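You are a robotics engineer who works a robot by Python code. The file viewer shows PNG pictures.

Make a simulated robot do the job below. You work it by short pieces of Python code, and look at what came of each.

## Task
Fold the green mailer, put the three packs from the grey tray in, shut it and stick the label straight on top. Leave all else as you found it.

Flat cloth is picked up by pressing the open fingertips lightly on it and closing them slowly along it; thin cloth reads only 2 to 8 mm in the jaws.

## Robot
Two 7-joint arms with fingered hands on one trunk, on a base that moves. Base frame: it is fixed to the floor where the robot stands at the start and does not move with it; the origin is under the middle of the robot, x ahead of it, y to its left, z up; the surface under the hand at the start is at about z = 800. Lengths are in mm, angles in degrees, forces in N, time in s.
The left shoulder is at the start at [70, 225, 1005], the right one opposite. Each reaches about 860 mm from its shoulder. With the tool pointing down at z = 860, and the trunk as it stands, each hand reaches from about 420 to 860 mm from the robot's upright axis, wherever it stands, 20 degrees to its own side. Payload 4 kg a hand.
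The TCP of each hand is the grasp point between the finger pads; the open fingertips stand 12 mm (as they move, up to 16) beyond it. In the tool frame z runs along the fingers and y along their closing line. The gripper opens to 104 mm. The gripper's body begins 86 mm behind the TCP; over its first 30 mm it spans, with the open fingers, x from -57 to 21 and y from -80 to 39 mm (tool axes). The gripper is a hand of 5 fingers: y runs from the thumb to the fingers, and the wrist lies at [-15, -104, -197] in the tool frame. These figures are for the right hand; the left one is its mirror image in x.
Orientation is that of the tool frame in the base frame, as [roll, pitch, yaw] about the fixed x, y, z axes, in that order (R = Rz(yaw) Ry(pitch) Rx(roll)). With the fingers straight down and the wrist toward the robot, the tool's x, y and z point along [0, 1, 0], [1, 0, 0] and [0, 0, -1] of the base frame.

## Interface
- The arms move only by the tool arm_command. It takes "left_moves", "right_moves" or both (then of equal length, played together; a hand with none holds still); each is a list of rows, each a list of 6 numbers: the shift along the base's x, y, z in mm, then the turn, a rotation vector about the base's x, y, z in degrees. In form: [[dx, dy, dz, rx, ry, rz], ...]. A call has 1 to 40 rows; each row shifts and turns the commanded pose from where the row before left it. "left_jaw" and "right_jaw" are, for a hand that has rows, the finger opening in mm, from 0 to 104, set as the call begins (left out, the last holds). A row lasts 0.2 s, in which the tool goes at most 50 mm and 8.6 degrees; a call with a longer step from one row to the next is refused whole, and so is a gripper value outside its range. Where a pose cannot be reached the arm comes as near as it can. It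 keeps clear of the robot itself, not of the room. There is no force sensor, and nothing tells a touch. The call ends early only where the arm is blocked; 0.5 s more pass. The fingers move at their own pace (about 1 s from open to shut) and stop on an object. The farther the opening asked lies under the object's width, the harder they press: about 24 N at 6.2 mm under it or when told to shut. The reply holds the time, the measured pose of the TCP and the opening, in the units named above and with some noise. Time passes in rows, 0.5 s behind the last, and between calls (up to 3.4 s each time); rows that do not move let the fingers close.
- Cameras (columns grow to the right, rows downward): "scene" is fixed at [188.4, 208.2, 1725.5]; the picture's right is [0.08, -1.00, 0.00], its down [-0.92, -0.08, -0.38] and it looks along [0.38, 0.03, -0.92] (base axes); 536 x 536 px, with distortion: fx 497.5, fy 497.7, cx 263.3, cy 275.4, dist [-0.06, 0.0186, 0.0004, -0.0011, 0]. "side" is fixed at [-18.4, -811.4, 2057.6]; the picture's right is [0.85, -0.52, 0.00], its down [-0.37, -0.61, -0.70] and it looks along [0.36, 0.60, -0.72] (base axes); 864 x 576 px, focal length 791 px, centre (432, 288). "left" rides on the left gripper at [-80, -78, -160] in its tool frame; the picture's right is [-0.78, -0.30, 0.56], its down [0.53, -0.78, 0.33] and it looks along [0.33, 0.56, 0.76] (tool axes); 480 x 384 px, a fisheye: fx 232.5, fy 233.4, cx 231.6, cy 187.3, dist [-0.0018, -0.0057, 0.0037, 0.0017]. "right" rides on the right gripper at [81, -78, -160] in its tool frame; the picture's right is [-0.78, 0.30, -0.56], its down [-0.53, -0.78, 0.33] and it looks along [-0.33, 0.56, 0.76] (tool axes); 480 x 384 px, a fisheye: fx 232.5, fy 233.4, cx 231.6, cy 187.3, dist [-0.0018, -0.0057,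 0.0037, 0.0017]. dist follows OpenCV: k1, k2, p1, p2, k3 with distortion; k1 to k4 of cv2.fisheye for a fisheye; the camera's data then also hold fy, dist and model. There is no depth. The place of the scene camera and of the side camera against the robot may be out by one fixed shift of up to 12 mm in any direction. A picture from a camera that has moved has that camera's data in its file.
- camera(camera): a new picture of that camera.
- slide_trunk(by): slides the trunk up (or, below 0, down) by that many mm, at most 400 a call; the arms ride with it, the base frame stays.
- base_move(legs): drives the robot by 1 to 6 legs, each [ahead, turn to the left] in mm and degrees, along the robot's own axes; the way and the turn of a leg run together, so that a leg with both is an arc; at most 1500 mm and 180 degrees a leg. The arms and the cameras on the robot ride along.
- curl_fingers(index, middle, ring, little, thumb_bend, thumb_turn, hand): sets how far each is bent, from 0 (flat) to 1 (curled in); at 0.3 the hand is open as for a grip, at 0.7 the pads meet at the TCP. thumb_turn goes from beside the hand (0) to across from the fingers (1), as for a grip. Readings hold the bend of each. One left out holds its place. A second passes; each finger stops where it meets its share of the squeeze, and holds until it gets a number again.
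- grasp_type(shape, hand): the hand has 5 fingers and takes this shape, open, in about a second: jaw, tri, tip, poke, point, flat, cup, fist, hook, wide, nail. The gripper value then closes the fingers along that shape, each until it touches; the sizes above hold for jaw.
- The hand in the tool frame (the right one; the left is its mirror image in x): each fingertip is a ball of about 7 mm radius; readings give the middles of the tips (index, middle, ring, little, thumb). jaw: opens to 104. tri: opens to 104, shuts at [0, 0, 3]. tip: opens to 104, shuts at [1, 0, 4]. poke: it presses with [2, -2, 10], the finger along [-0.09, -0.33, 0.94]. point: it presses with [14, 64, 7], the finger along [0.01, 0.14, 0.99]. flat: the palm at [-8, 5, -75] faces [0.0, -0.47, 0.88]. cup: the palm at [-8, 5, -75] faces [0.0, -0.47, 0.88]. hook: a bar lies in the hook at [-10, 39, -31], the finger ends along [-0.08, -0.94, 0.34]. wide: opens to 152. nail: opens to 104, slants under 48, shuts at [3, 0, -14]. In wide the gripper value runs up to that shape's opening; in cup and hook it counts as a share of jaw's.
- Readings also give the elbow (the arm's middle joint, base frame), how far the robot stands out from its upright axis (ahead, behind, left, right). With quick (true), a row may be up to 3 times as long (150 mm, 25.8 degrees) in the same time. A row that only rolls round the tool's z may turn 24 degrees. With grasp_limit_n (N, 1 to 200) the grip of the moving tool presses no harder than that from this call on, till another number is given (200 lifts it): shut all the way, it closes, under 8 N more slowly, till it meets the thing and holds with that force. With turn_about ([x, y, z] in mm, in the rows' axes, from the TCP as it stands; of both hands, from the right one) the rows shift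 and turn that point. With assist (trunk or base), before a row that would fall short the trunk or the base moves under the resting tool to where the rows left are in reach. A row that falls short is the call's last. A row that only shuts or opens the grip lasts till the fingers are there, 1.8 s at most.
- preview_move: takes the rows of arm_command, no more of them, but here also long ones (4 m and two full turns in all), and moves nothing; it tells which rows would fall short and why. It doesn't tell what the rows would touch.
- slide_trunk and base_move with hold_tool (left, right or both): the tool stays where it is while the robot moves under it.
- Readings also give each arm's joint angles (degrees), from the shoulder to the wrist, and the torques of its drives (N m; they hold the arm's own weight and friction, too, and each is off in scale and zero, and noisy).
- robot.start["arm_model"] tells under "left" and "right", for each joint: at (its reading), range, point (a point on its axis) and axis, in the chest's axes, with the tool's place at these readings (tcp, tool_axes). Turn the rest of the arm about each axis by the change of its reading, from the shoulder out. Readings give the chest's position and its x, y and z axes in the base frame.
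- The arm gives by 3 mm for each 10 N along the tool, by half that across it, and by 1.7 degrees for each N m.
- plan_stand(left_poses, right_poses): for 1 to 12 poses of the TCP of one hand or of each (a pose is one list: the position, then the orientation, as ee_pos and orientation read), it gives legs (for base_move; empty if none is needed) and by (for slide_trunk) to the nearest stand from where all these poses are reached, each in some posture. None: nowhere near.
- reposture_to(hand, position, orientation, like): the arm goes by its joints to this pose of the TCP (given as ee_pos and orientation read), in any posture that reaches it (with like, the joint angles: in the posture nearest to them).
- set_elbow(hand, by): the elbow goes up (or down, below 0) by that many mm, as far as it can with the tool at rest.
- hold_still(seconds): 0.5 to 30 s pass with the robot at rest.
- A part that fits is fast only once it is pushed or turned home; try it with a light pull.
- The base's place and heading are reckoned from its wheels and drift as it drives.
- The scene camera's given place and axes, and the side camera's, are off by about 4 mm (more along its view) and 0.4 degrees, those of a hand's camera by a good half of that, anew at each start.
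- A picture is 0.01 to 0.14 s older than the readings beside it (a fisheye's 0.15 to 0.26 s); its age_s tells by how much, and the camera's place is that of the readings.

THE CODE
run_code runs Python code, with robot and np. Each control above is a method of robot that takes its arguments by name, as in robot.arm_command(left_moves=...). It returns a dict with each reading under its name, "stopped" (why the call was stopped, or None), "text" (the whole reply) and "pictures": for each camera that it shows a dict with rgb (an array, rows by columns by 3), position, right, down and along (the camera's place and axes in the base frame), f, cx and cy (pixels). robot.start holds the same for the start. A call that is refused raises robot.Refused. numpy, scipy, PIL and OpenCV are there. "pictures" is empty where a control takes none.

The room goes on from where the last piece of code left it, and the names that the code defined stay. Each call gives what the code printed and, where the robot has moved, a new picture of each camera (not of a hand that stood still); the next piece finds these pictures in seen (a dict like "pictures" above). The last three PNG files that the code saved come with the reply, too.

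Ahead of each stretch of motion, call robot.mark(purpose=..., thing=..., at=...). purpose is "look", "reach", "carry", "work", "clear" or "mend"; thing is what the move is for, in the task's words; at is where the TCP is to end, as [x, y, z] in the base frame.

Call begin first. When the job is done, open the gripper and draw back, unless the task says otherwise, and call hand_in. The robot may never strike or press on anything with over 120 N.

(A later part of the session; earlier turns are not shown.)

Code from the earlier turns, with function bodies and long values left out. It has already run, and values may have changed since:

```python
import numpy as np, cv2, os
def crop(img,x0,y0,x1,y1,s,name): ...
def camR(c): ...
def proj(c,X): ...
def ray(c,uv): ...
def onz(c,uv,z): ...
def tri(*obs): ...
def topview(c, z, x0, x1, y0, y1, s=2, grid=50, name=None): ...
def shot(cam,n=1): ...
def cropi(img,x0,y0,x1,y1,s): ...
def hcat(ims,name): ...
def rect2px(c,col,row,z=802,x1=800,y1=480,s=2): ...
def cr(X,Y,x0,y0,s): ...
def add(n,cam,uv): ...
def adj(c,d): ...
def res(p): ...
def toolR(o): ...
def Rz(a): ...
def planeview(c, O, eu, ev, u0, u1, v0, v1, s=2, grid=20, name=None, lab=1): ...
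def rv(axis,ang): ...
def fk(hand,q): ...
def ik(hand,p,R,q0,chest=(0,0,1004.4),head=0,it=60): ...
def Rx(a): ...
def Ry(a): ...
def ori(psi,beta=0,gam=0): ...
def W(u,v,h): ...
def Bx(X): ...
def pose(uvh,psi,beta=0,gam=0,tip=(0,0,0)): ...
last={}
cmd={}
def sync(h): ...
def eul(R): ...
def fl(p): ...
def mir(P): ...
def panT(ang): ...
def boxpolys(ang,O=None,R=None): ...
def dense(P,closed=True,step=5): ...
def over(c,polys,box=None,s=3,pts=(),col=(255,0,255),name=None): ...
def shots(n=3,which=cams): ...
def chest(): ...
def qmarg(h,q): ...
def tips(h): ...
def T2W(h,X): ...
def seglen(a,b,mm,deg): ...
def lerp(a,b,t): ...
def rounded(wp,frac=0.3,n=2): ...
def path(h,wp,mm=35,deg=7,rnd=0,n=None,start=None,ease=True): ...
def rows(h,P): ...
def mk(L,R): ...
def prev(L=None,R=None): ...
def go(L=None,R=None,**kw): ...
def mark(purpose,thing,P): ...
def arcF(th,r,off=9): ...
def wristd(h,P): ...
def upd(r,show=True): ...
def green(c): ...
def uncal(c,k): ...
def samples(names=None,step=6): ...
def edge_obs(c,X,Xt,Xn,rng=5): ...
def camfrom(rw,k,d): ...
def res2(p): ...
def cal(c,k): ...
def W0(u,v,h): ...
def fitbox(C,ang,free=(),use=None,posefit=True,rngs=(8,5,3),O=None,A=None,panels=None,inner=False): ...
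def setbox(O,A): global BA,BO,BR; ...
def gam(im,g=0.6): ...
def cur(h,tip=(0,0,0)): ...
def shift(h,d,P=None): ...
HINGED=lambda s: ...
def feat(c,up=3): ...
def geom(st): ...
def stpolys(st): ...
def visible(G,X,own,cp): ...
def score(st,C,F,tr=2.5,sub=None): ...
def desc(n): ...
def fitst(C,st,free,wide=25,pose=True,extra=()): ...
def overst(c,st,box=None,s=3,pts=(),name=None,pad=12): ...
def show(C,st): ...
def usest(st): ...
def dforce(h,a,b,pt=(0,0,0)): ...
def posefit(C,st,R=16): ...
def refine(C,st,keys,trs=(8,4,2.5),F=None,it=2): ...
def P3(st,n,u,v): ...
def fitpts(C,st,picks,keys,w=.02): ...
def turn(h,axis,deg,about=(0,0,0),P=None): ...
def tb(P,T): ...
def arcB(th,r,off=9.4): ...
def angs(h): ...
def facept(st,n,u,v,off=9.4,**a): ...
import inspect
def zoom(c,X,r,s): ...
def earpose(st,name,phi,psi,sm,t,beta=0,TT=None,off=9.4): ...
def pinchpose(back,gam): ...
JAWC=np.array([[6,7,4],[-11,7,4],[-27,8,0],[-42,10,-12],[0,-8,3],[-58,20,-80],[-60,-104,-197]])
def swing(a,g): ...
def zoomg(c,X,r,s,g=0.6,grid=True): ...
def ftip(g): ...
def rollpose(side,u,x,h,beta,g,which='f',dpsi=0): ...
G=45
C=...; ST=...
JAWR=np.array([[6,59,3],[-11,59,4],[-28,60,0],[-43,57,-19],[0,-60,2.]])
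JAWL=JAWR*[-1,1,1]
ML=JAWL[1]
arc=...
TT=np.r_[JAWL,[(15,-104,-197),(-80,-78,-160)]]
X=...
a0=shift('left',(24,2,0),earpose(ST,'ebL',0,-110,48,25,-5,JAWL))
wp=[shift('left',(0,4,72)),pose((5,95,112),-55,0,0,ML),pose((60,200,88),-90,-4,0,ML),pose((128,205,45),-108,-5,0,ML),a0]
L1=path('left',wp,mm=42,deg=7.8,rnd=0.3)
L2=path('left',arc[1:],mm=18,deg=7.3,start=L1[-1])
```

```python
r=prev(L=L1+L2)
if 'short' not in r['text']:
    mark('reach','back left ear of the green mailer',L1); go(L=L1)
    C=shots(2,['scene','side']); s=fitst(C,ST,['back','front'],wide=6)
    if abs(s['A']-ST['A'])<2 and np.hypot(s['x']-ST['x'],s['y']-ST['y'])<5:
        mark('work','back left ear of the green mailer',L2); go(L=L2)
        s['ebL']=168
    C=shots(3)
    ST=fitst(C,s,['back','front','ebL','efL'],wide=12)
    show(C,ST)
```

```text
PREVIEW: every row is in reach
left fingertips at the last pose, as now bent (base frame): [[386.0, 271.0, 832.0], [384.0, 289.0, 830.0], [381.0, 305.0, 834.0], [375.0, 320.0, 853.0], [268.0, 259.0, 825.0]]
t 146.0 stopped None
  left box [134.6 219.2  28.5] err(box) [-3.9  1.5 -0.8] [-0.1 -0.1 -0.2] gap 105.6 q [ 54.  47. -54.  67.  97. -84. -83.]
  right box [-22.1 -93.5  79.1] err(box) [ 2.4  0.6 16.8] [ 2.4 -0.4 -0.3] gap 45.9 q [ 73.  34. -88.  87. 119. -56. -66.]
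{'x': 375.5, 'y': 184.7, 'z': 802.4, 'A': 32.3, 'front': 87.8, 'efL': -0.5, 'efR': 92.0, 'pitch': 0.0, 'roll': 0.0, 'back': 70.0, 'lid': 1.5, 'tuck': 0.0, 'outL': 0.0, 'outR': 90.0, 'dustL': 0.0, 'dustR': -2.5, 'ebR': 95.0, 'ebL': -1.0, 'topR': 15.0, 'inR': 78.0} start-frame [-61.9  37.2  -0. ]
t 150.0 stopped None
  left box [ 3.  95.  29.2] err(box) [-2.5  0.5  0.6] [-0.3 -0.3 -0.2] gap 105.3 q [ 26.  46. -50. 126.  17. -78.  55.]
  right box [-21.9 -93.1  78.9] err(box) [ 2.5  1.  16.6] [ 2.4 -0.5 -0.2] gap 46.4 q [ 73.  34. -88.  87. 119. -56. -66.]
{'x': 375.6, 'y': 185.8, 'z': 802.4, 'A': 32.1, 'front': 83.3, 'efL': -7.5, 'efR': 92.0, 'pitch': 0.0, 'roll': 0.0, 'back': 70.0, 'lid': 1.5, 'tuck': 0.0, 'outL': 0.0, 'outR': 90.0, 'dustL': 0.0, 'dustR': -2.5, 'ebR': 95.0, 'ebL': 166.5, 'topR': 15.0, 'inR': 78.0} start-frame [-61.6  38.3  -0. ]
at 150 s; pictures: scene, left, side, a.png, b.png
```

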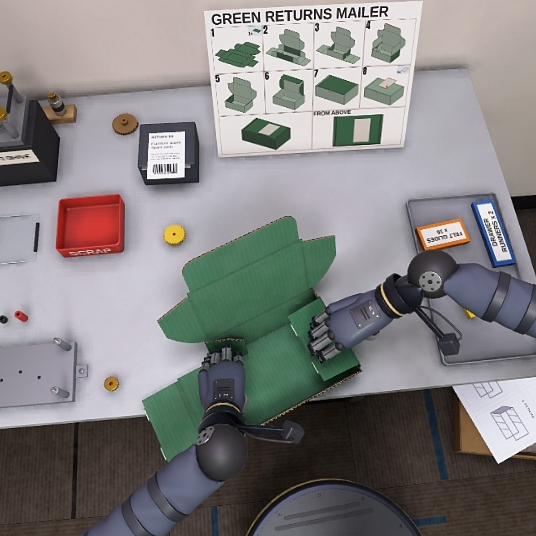

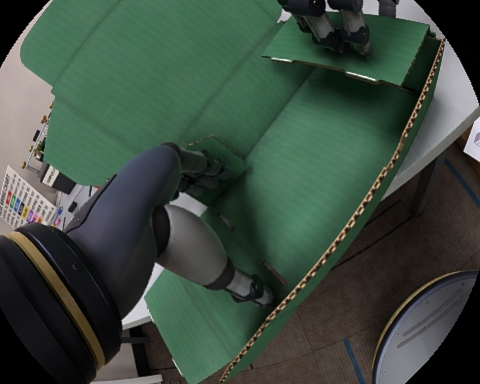

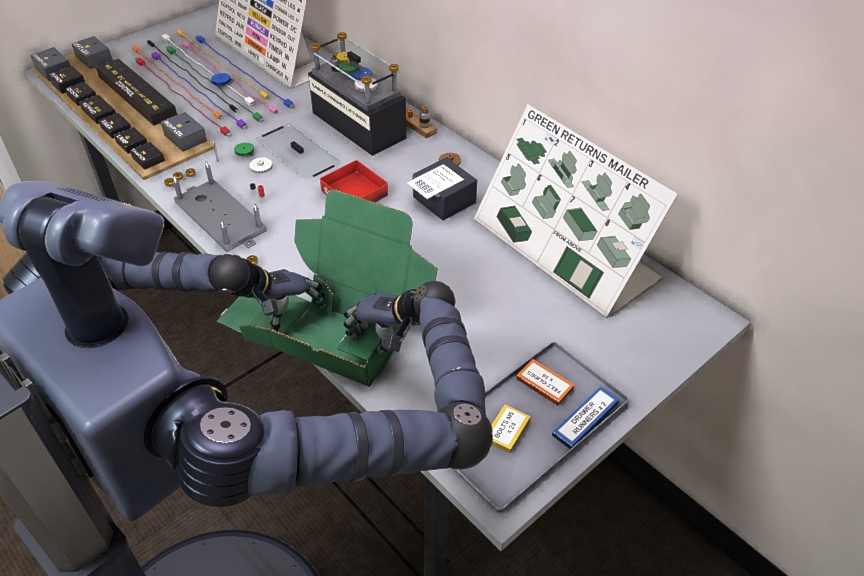

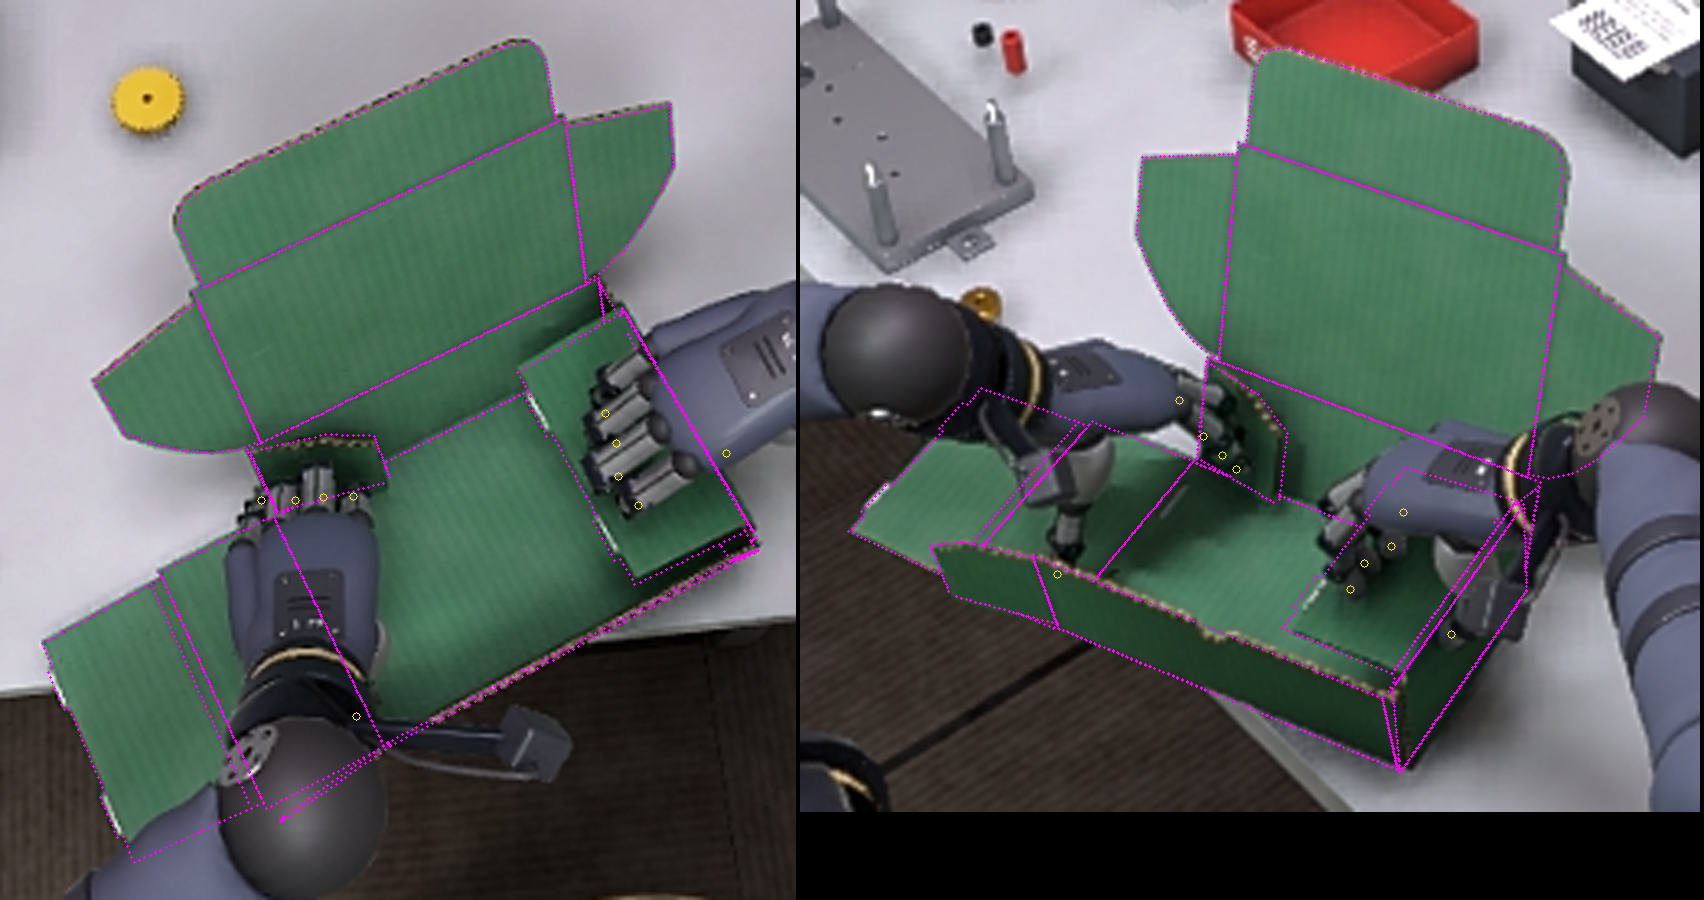

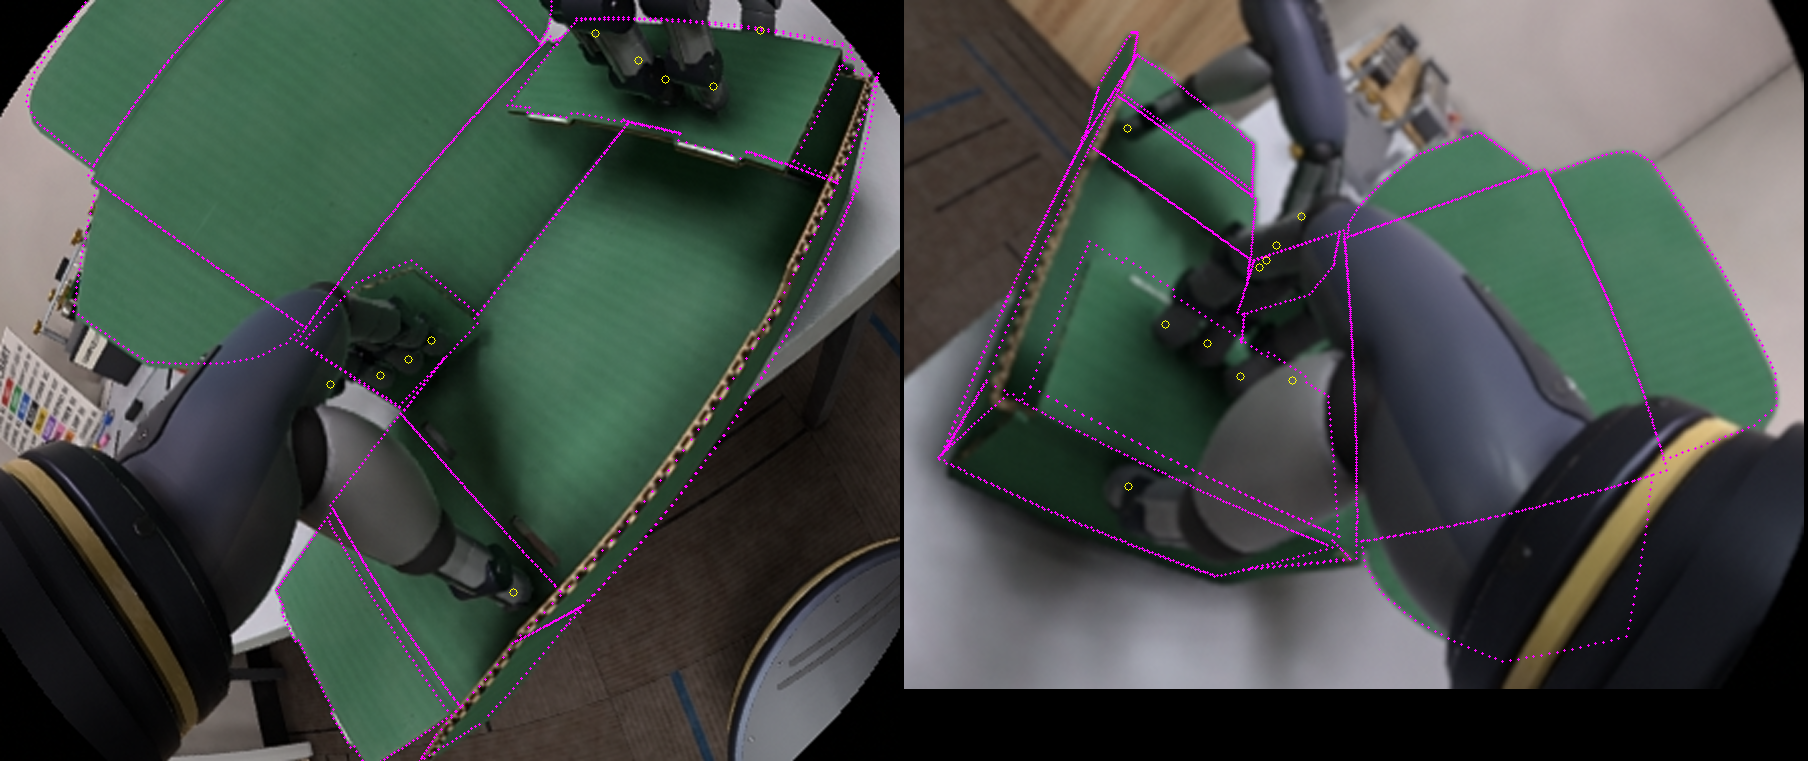

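```python
usest(ST)
JAWCL=JAWC*[-1,1,1]
st={**ST,'ebL':90.}
def pinchL(back,gam,t=38,s=53): return pose(facept(st,'ebL',71+t,109+s,0,back=back),-92,0,gam)
for b,g in [(70,-8),(90,12)]: print(b,g,tb(pinchL(b,g),JAWCL).astype(int).tolist())
PL0=pinchL(70,-8)
wp=[pose((46,108,58),-44,2,0,ML),pose((36,120,98),-62,0,-2,ML),pose((42,68,100),-82,0,-5,ML),shift('left',(3,0,25),PL0)]
L3=path('left',wp,mm=30,deg=7.8,rnd=0.3,ease=False)
L4=path('left',[PL0],start=L3[-1],n=3,ease=False)
for P in L3+L4: print(tb(P,TT).astype(int).tolist())
r=prev(L=L3+L4)
if 'short' not in r['text']:
    mark('reach','back left ear of the green mailer',L4); go(L=L3); go(L=L4+[PL0],left_jaw=0,grasp_limit_n=200)
    C=shots(3)
    ST=fitst(C,{**ST,'ebL':90},['back','front','efL'],wide=6)
    show(C,ST)
```

```text
70 -8 [[27, 102, 51], [44, 102, 48], [61, 100, 50], [77, 97, 60], [34, 117, 51], [102, 87, 125], [125, 210, 241]]
90 12 [[13, 102, 33], [29, 102, 36], [44, 100, 44], [56, 98, 58], [19, 117, 35], [57, 88, 128], [39, 212, 243]]
[[50, 76, 39], [59, 91, 38], [68, 105, 42], [72, 120, 60], [-50, 140, 34], [-89, 179, 231], [-112, 82, 195]]
[[43, 85, 49], [53, 98, 48], [64, 112, 52], [70, 126, 71], [-49, 160, 45], [-82, 203, 242], [-116, 111, 206]]
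[[36, 93, 61], [48, 105, 60], [60, 117, 63], [68, 131, 82], [-46, 179, 58], [-71, 225, 255], [-117, 138, 219]]
[[30, 101, 74], [43, 112, 73], [57, 122, 76], [66, 134, 95], [-41, 197, 72], [-58, 245, 270], [-115, 163, 235]]
[[26, 104, 87], [40, 114, 86], [55, 122, 90], [66, 133, 108], [-33, 208, 87], [-41, 257, 285], [-108, 184, 251]]
[[23, 100, 96], [39, 107, 95], [55, 114, 98], [68, 123, 116], [-22, 210, 97], [-21, 260, 295], [-96, 195, 262]]
[[23, 89, 101], [39, 95, 99], [56, 99, 102], [70, 107, 120], [-9, 204, 102], [2, 254, 300], [-81, 198, 268]]
[[25, 74, 100], [41, 77, 97], [58, 80, 100], [74, 86, 118], [7, 192, 100], [28, 241, 298], [-62, 196, 268]]
[[27, 61, 93], [43, 62, 90], [61, 63, 92], [77, 67, 109], [23, 180, 93], [55, 226, 289], [-41, 192, 263]]
[[29, 50, 77], [45, 50, 73], [63, 48, 75], [80, 50, 92], [39, 169, 77], [83, 211, 272], [-17, 189, 248]]
[[28, 50, 68], [44, 50, 65], [62, 48, 67], [79, 50, 83], [38, 169, 69], [82, 211, 263], [-18, 189, 240]]
[[27, 50, 60], [43, 50, 57], [61, 48, 58], [78, 50, 75], [37, 169, 60], [81, 211, 255], [-19, 189, 232]]
[[26, 50, 52], [42, 50, 48], [60, 48, 50], [77, 50, 67], [36, 169, 52], [80, 211, 247], [-20, 189, 223]]
PREVIEW: every row is in reach
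left fingertips at the last pose, as now bent (base frame): [[369.0, 242.0, 855.0], [384.0, 249.0, 851.0], [398.0, 257.0, 853.0], [412.0, 269.0, 869.0], [314.0, 348.0, 854.0]]
t 152.6 stopped None
  left box [ 34.2 110.8  79. ] err(box) [-3.   1.8  0.2] [-0.2 -0.2 -0.3] gap 105.3 q [ 47.  50. -49.  97.  94. -73. -39.]
  right box [-24.5 -92.7  79.1] err(box) [ 2.3  0.6 16.8] [ 2.4 -0.4 -0.2] gap 46.0 q [ 73.  34. -88.  87. 119. -56. -67.]
t 153.9 stopped None
  left box [ 32.  110.9  53.7] err(box) [-2.2  1.9 -0.1] [-0.1 -0.3 -0.1] gap 72.8 q [ 44.  49. -50.  96.  92. -71. -41.]
  right box [-24.4 -92.5  78.8] err(box) [ 2.4  0.8 16.5] [ 2.4 -0.5 -0.2] gap 45.8 q [ 73.  34. -88.  87. 119. -56. -66.]
{'x': 377.8, 'y': 185.9, 'z': 802.4, 'A': 32.5, 'front': 86.3, 'efL': -7.5, 'efR': 92.0, 'pitch': 0.0, 'roll': 0.0, 'back': 71.0, 'lid': 1.5, 'tuck': 0.0, 'outL': 0.0, 'outR': 90.0, 'dustL': 0.0, 'dustR': -2.5, 'ebR': 95.0, 'ebL': 90.0, 'topR': 15.0, 'inR': 78.0} start-frame [-59.4  37.8  -0. ]
at 155 s; pictures: scene, left, side, a.png, b.png
```

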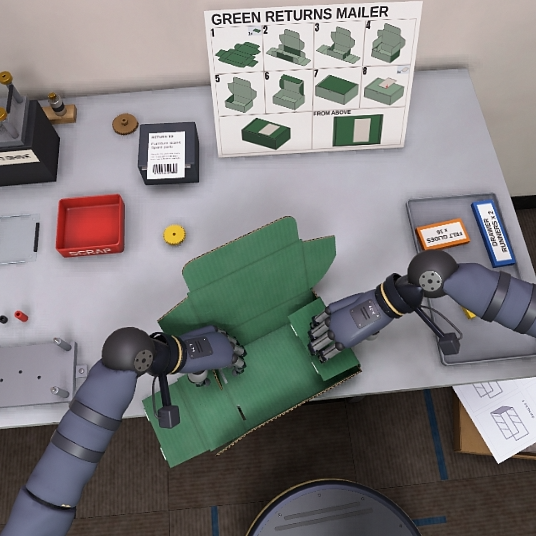

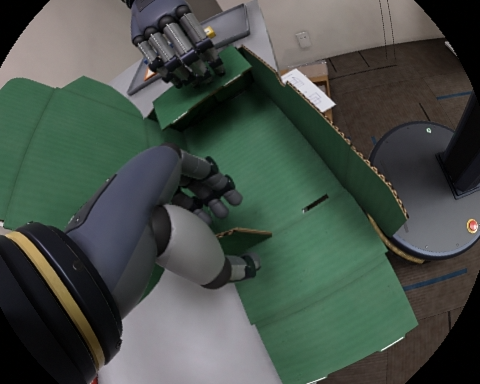

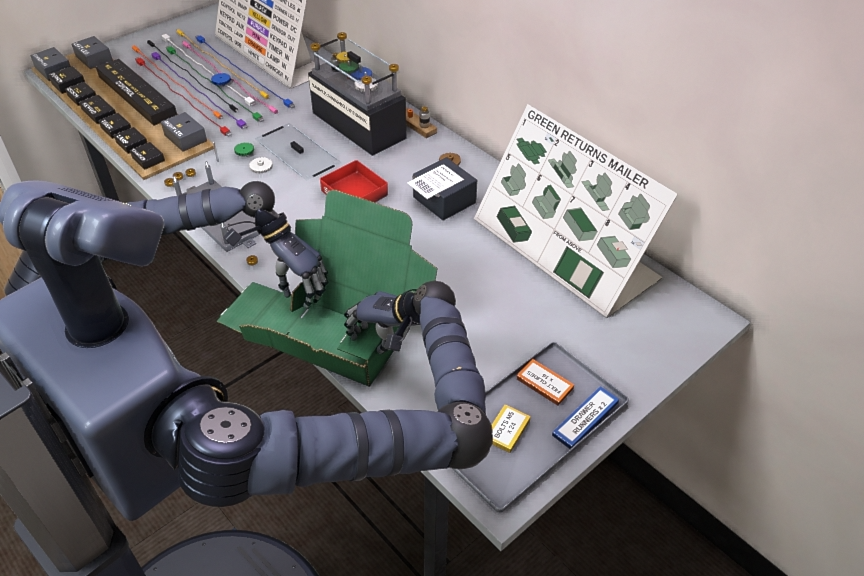

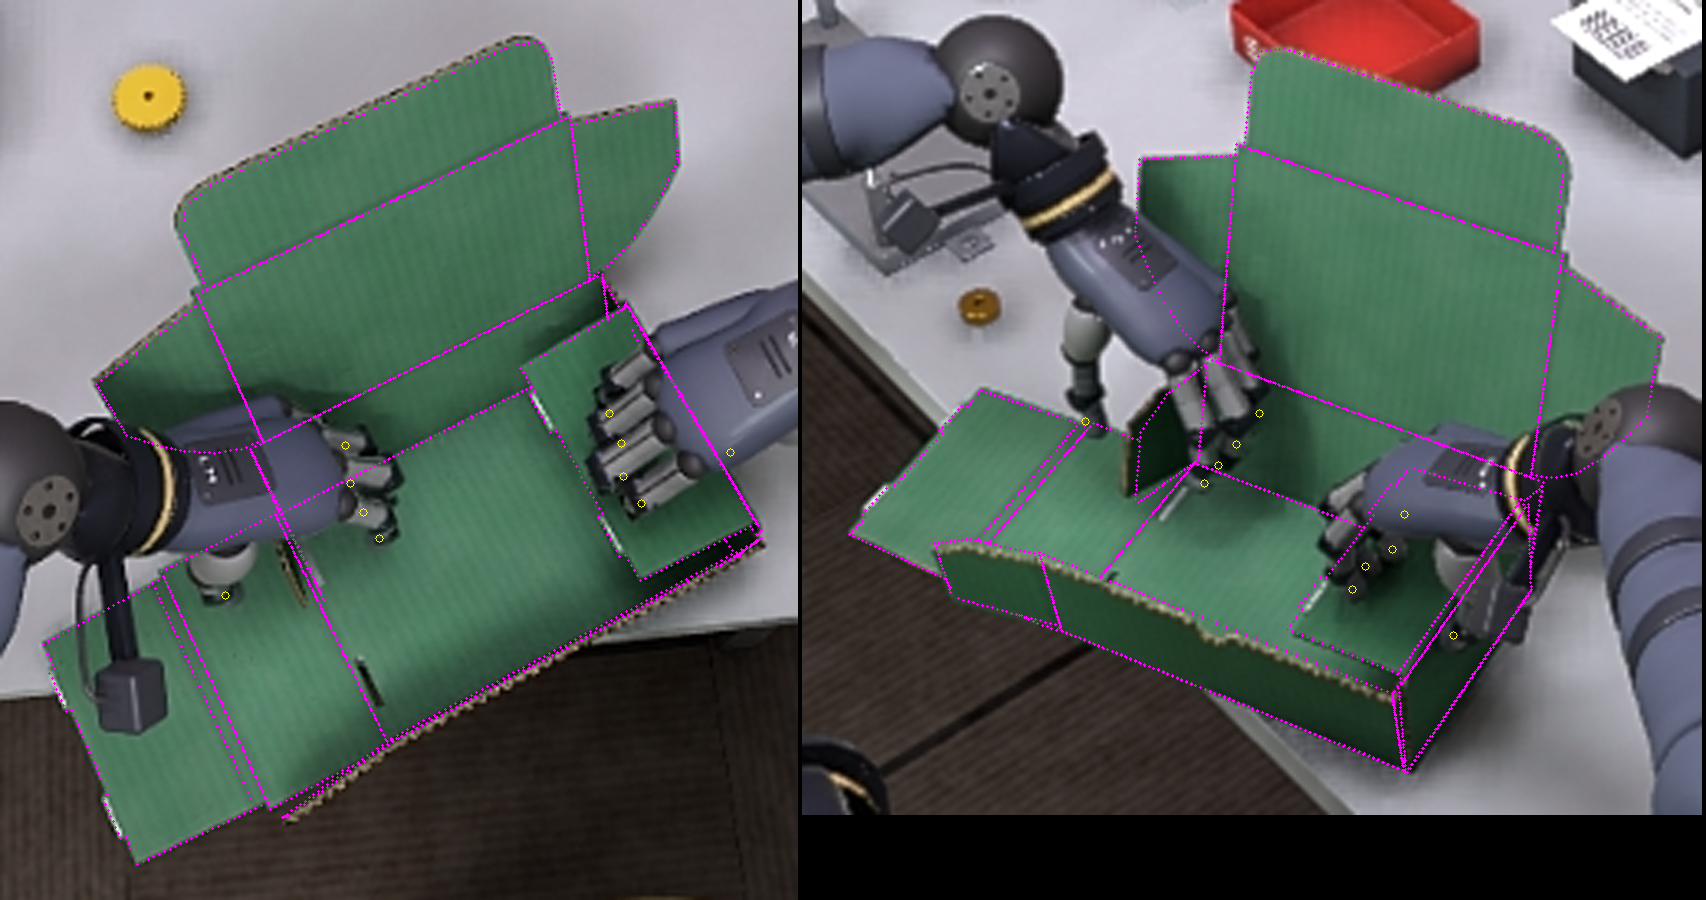

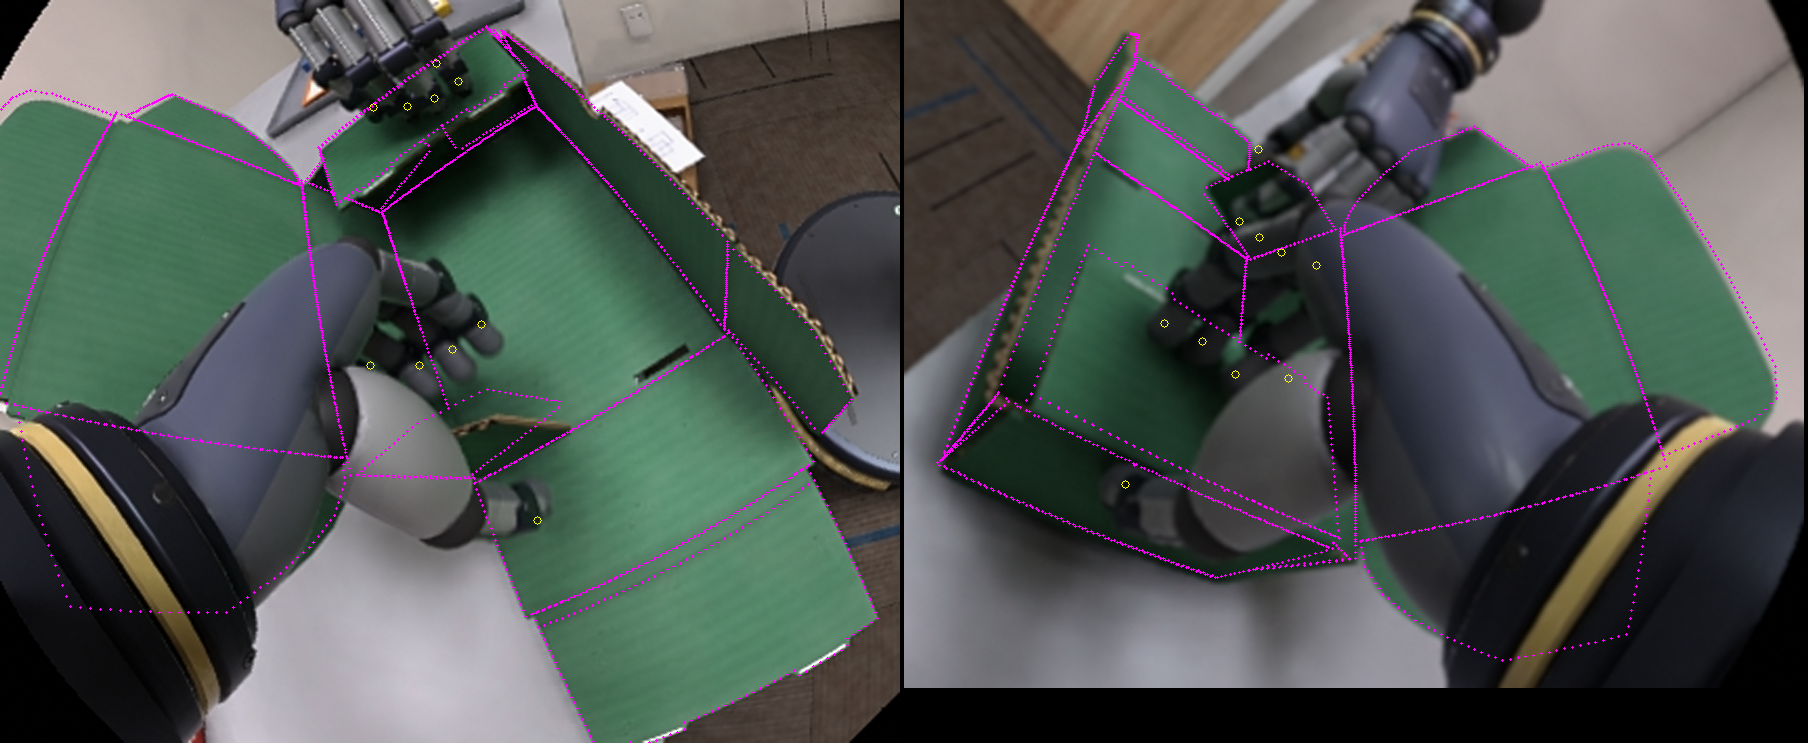

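```python
C=shots(2)
hcat([zoomg(C['left'],W(30,109,50),112,4),zoomg(C['side'],W(30,109,50),56,8)],'a.png')
print(cur('right'),angs('right'),[Bx(t).round(0) for t in tips('right')])
```

```text
origin 127 114 scale 4
origin 241 243 scale 8
[-26.77 -93.3   62.33] [87.4  8.   0. ] [array([-29., -62.,  81.]), array([-12., -60.,  82.]), array([  4., -68.,  84.]), array([ 18., -67.,  97.]), array([ -25., -120.,   71.])]
at 156 s; pictures: a.png
```

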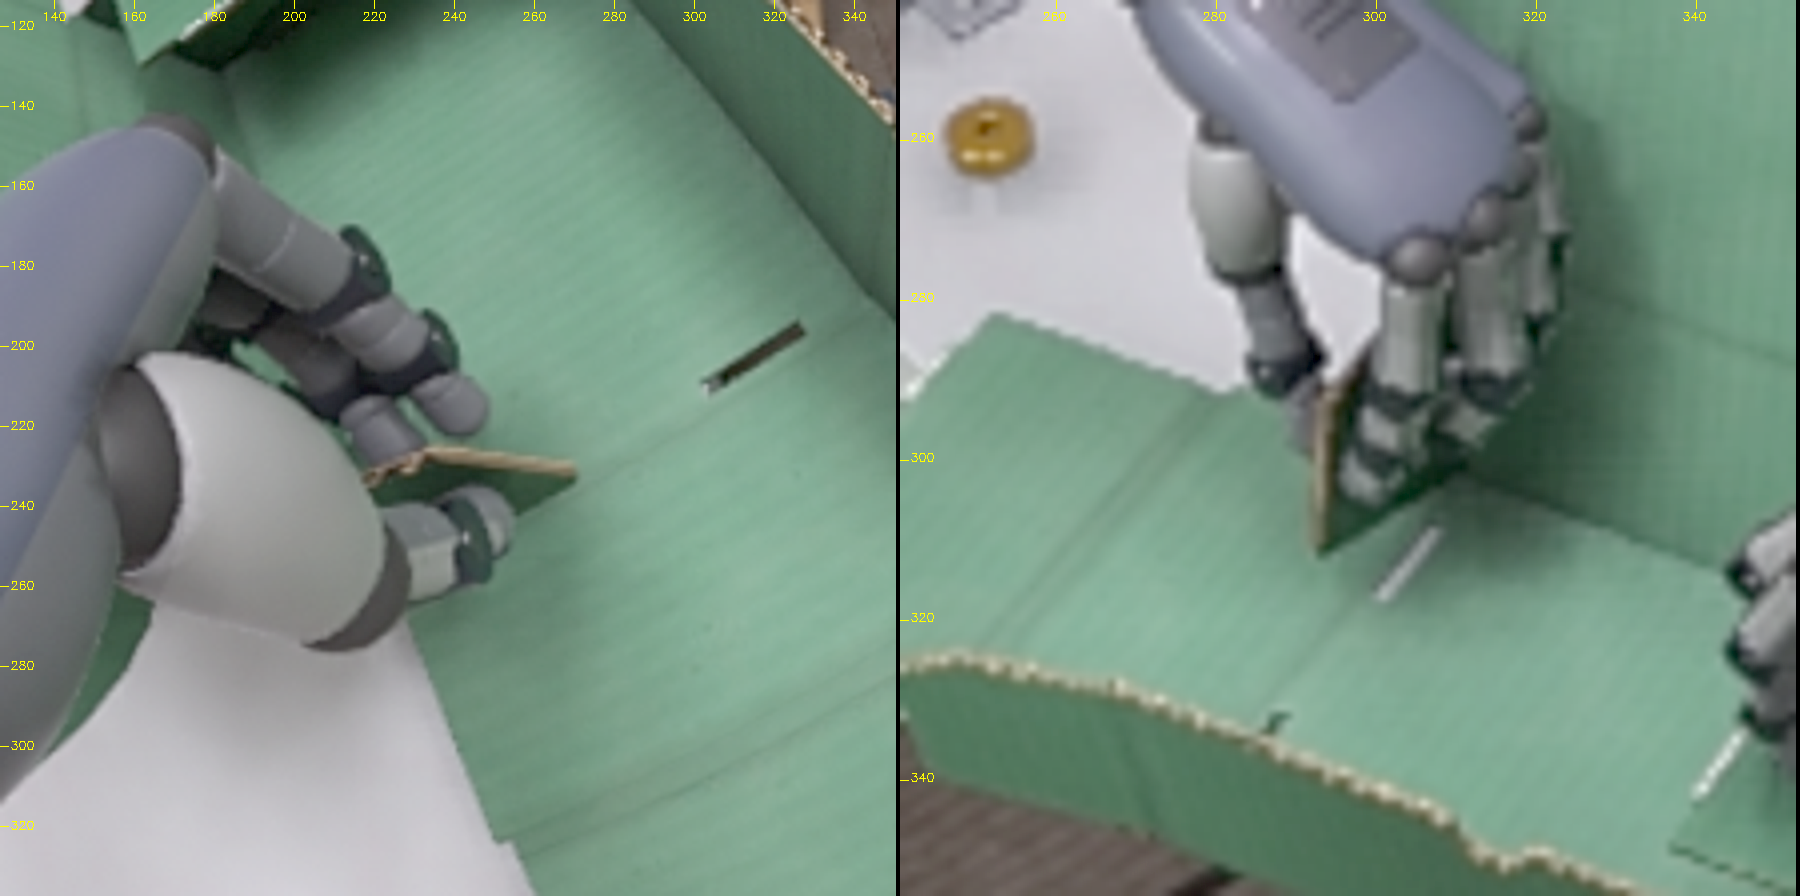

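```python
mark('work','back wall of the green mailer',[PL0])
go(L=[cmd['left']],left_jaw=0)
Rrel=path('right',[rollpose(-1,-27,-7,64,28,G,'t',dpsi=-2.5)],n=3,ease=False)
Lsw=[PL0]*2+path('left',[pinchL(80,2),shift('left',(0,0,-5),pinchL(90,12))],n=4,ease=False)
r=prev(L=Lsw,R=Rrel)
if 'short' not in r['text'] and last['left_finger_gap']<6:
    mark('work','back wall of the green mailer',Lsw); go(L=Lsw,R=Rrel)
    C=shots(3)
    ST=fitst(C,{**ST,'back':88,'topR':20,'inR':55},['back','front','efL','inR'],wide=12)
    show(C,ST)
```

```text
t 157.0 stopped None
  left box [ 30.7 108.7  52.8] err(box) [-3.5 -0.3 -1. ] [-0.1 -0.4 -0.4] gap 0.0 q [ 44.  49. -50.  96.  92. -71. -41.]
  right box [-24.4 -92.5  78.8] err(box) [ 2.4  0.8 16.5] [ 2.5 -0.5 -0.3] gap 46.2 q [ 73.  34. -88.  87. 119. -56. -66.]
PREVIEW: every row is in reach
left fingertips at the last pose, as now bent (base frame): [[327.0, 282.0, 830.0], [342.0, 291.0, 835.0], [356.0, 299.0, 840.0], [366.0, 306.0, 856.0], [326.0, 295.0, 832.0]]
right fingertips at the last pose, as now bent (base frame): [[385.0, 112.0, 899.0], [399.0, 123.0, 900.0], [416.0, 125.0, 900.0], [431.0, 130.0, 912.0], [416.0, 70.0, 871.0]]
t 159.5 stopped None
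  left box [ 18.  108.6  36.5] err(box) [ 0.  -0.4  3.5] [-0.4 -0.3 -0.2] gap 0.0 q [ 37.  57. -52. 114.  72. -54. -35.]
  right box [-25.8 -94.7  84.7] err(box) [ 0.2  0.9 -0.1] [-0.  -0.2 -0.2] gap 45.4 q [ 63.  36. -78.  82. 134. -60. -84.]
{'x': 373.1, 'y': 192.0, 'z': 802.4, 'A': 31.7, 'front': 87.3, 'efL': -8.5, 'efR': 92.0, 'pitch': 0.0, 'roll': 0.0, 'back': 90.0, 'lid': 1.5, 'tuck': 0.0, 'outL': 0.0, 'outR': 90.0, 'dustL': 0.0, 'dustR': -2.5, 'ebR': 95.0, 'ebL': 90.0, 'topR': 20.0, 'inR': 63.5} start-frame [-62.3  45.   -0. ]
at 160 s; pictures: scene, right, left, side, a.png, b.png
```

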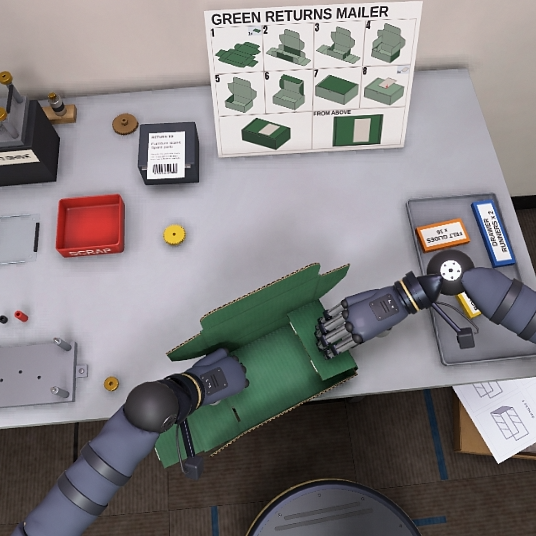

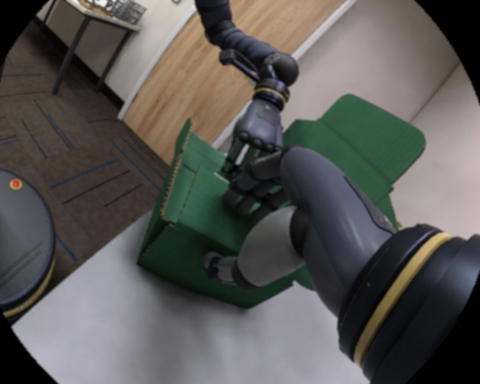

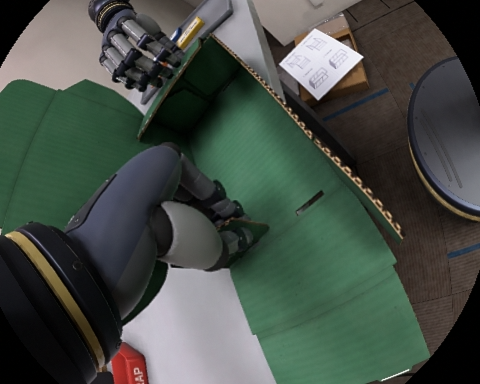

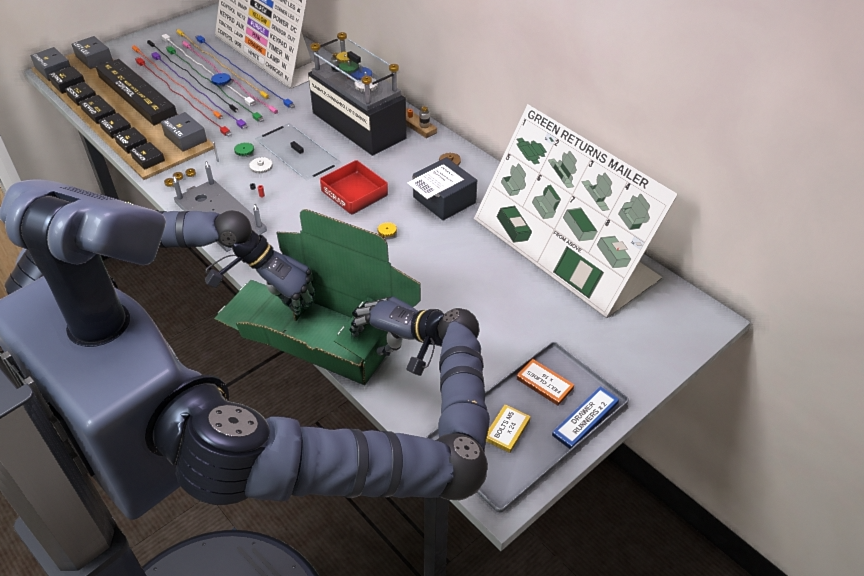

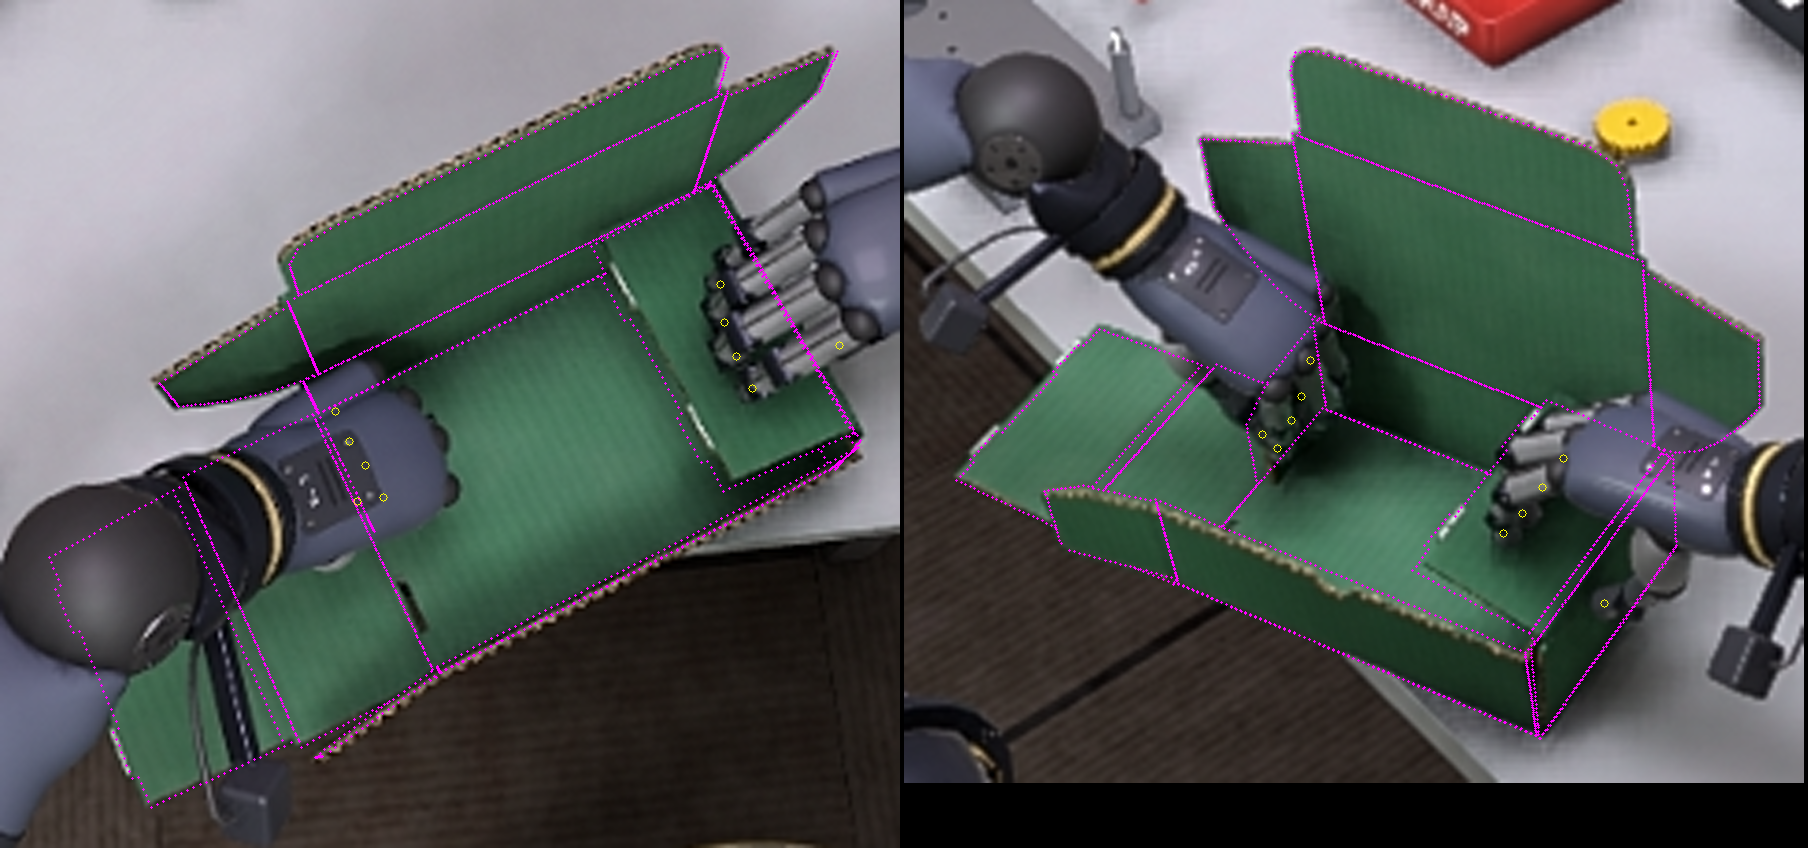

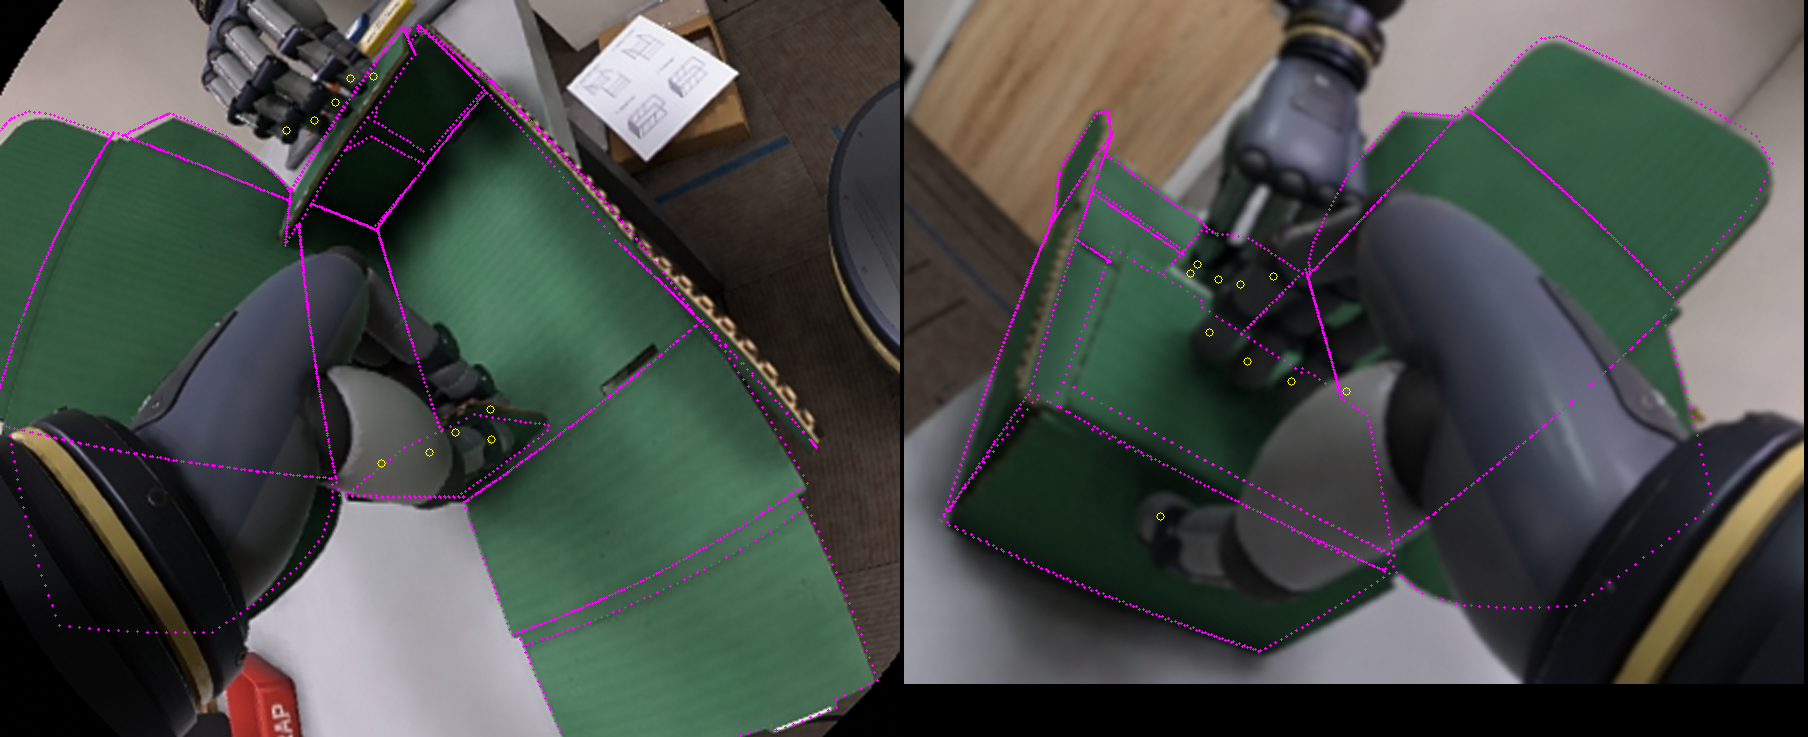

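```python
usest(ST)
print([Bx(t).round(0) for t in tips('right')])
U=-26
Ra=path('right',[rollpose(-1,U,-8.5,50,14,G,'t',dpsi=-2)],n=3,ease=False)
Rb=[rollpose(-1,U,-8.5,h,b,g,'t',dpsi=-2) for h,b,g in [(44,10,33),(38,6,26),(34,3,20),(32,0,14),(31,0,8)]]
r=prev(R=Ra+Rb)
if 'short' not in r['text']:
    mark('work','right inner wall of the green mailer',Rb); go(R=Ra)
    e=Bx(np.array(last['right_ee_pos']))-cur('right')
    if e[2]<9: go(R=Rb,right_jaw=0)
    print([Bx(t).round(0) for t in tips('right')])
    C=shots(3)
    ST=fitst(C,{**ST,'topR':88,'inR':88,'efR':90,'ebR':90},['back','front','efL'],wide=8)
    show(C,ST)
```

```text
[array([-31., -73.,  96.]), array([-15., -74.,  95.]), array([  1., -76.,  99.]), array([ 16., -81., 110.]), array([ -28., -127.,   68.])]
PREVIEW: every row is in reach
right fingertips at the last pose, as now bent (base frame): [[388.0, 109.0, 834.0], [403.0, 117.0, 834.0], [417.0, 126.0, 838.0], [429.0, 135.0, 850.0], [423.0, 60.0, 835.0]]
t 160.6 stopped None
  left box [ 15.9 102.   36.4] err(box) [-0.2 -0.5  3.4] [-0.4 -0.3 -0.2] gap 0.0 q [ 37.  57. -52. 114.  72. -54. -35.]
  right box [-25.6 -91.1  64.7] err(box) [-0.6  1.7  0.1] [ 0.2  0.1 -0.1] gap 46.5 q [ 70.  33. -86.  85. 122. -56. -71.]
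t 162.1 stopped None
  left box [ 15.9 102.4  36.6] err(box) [-0.2 -0.1  3.6] [-0.5 -0.3 -0.2] gap 0.0 q [ 37.  57. -52. 114.  72. -53. -35.]
  right box [ -26.  -105.8   36.3] err(box) [-0.4  2.7  0.5] [-0.1 -0.1 -0.1] gap 30.2 q [ 75.  30. -95.  86. 110. -54. -60.]
[array([-31., -82.,  32.]), array([-15., -82.,  32.]), array([  2., -83.,  36.]), array([ 17., -86.,  49.]), array([ -28., -124.,   34.])]
{'x': 373.6, 'y': 190.5, 'z': 802.4, 'A': 31.6, 'front': 86.8, 'efL': -8.5, 'efR': 90.0, 'pitch': 0.0, 'roll': 0.0, 'back': 89.5, 'lid': 1.5, 'tuck': 0.0, 'outL': 0.0, 'outR': 90.0, 'dustL': 0.0, 'dustR': -2.5, 'ebR': 90.0, 'ebL': 90.0, 'topR': 88.0, 'inR': 88.0} start-frame [-62.3  43.4  -0. ]
at 163 s; pictures: scene, right, side, a.png, b.png
```

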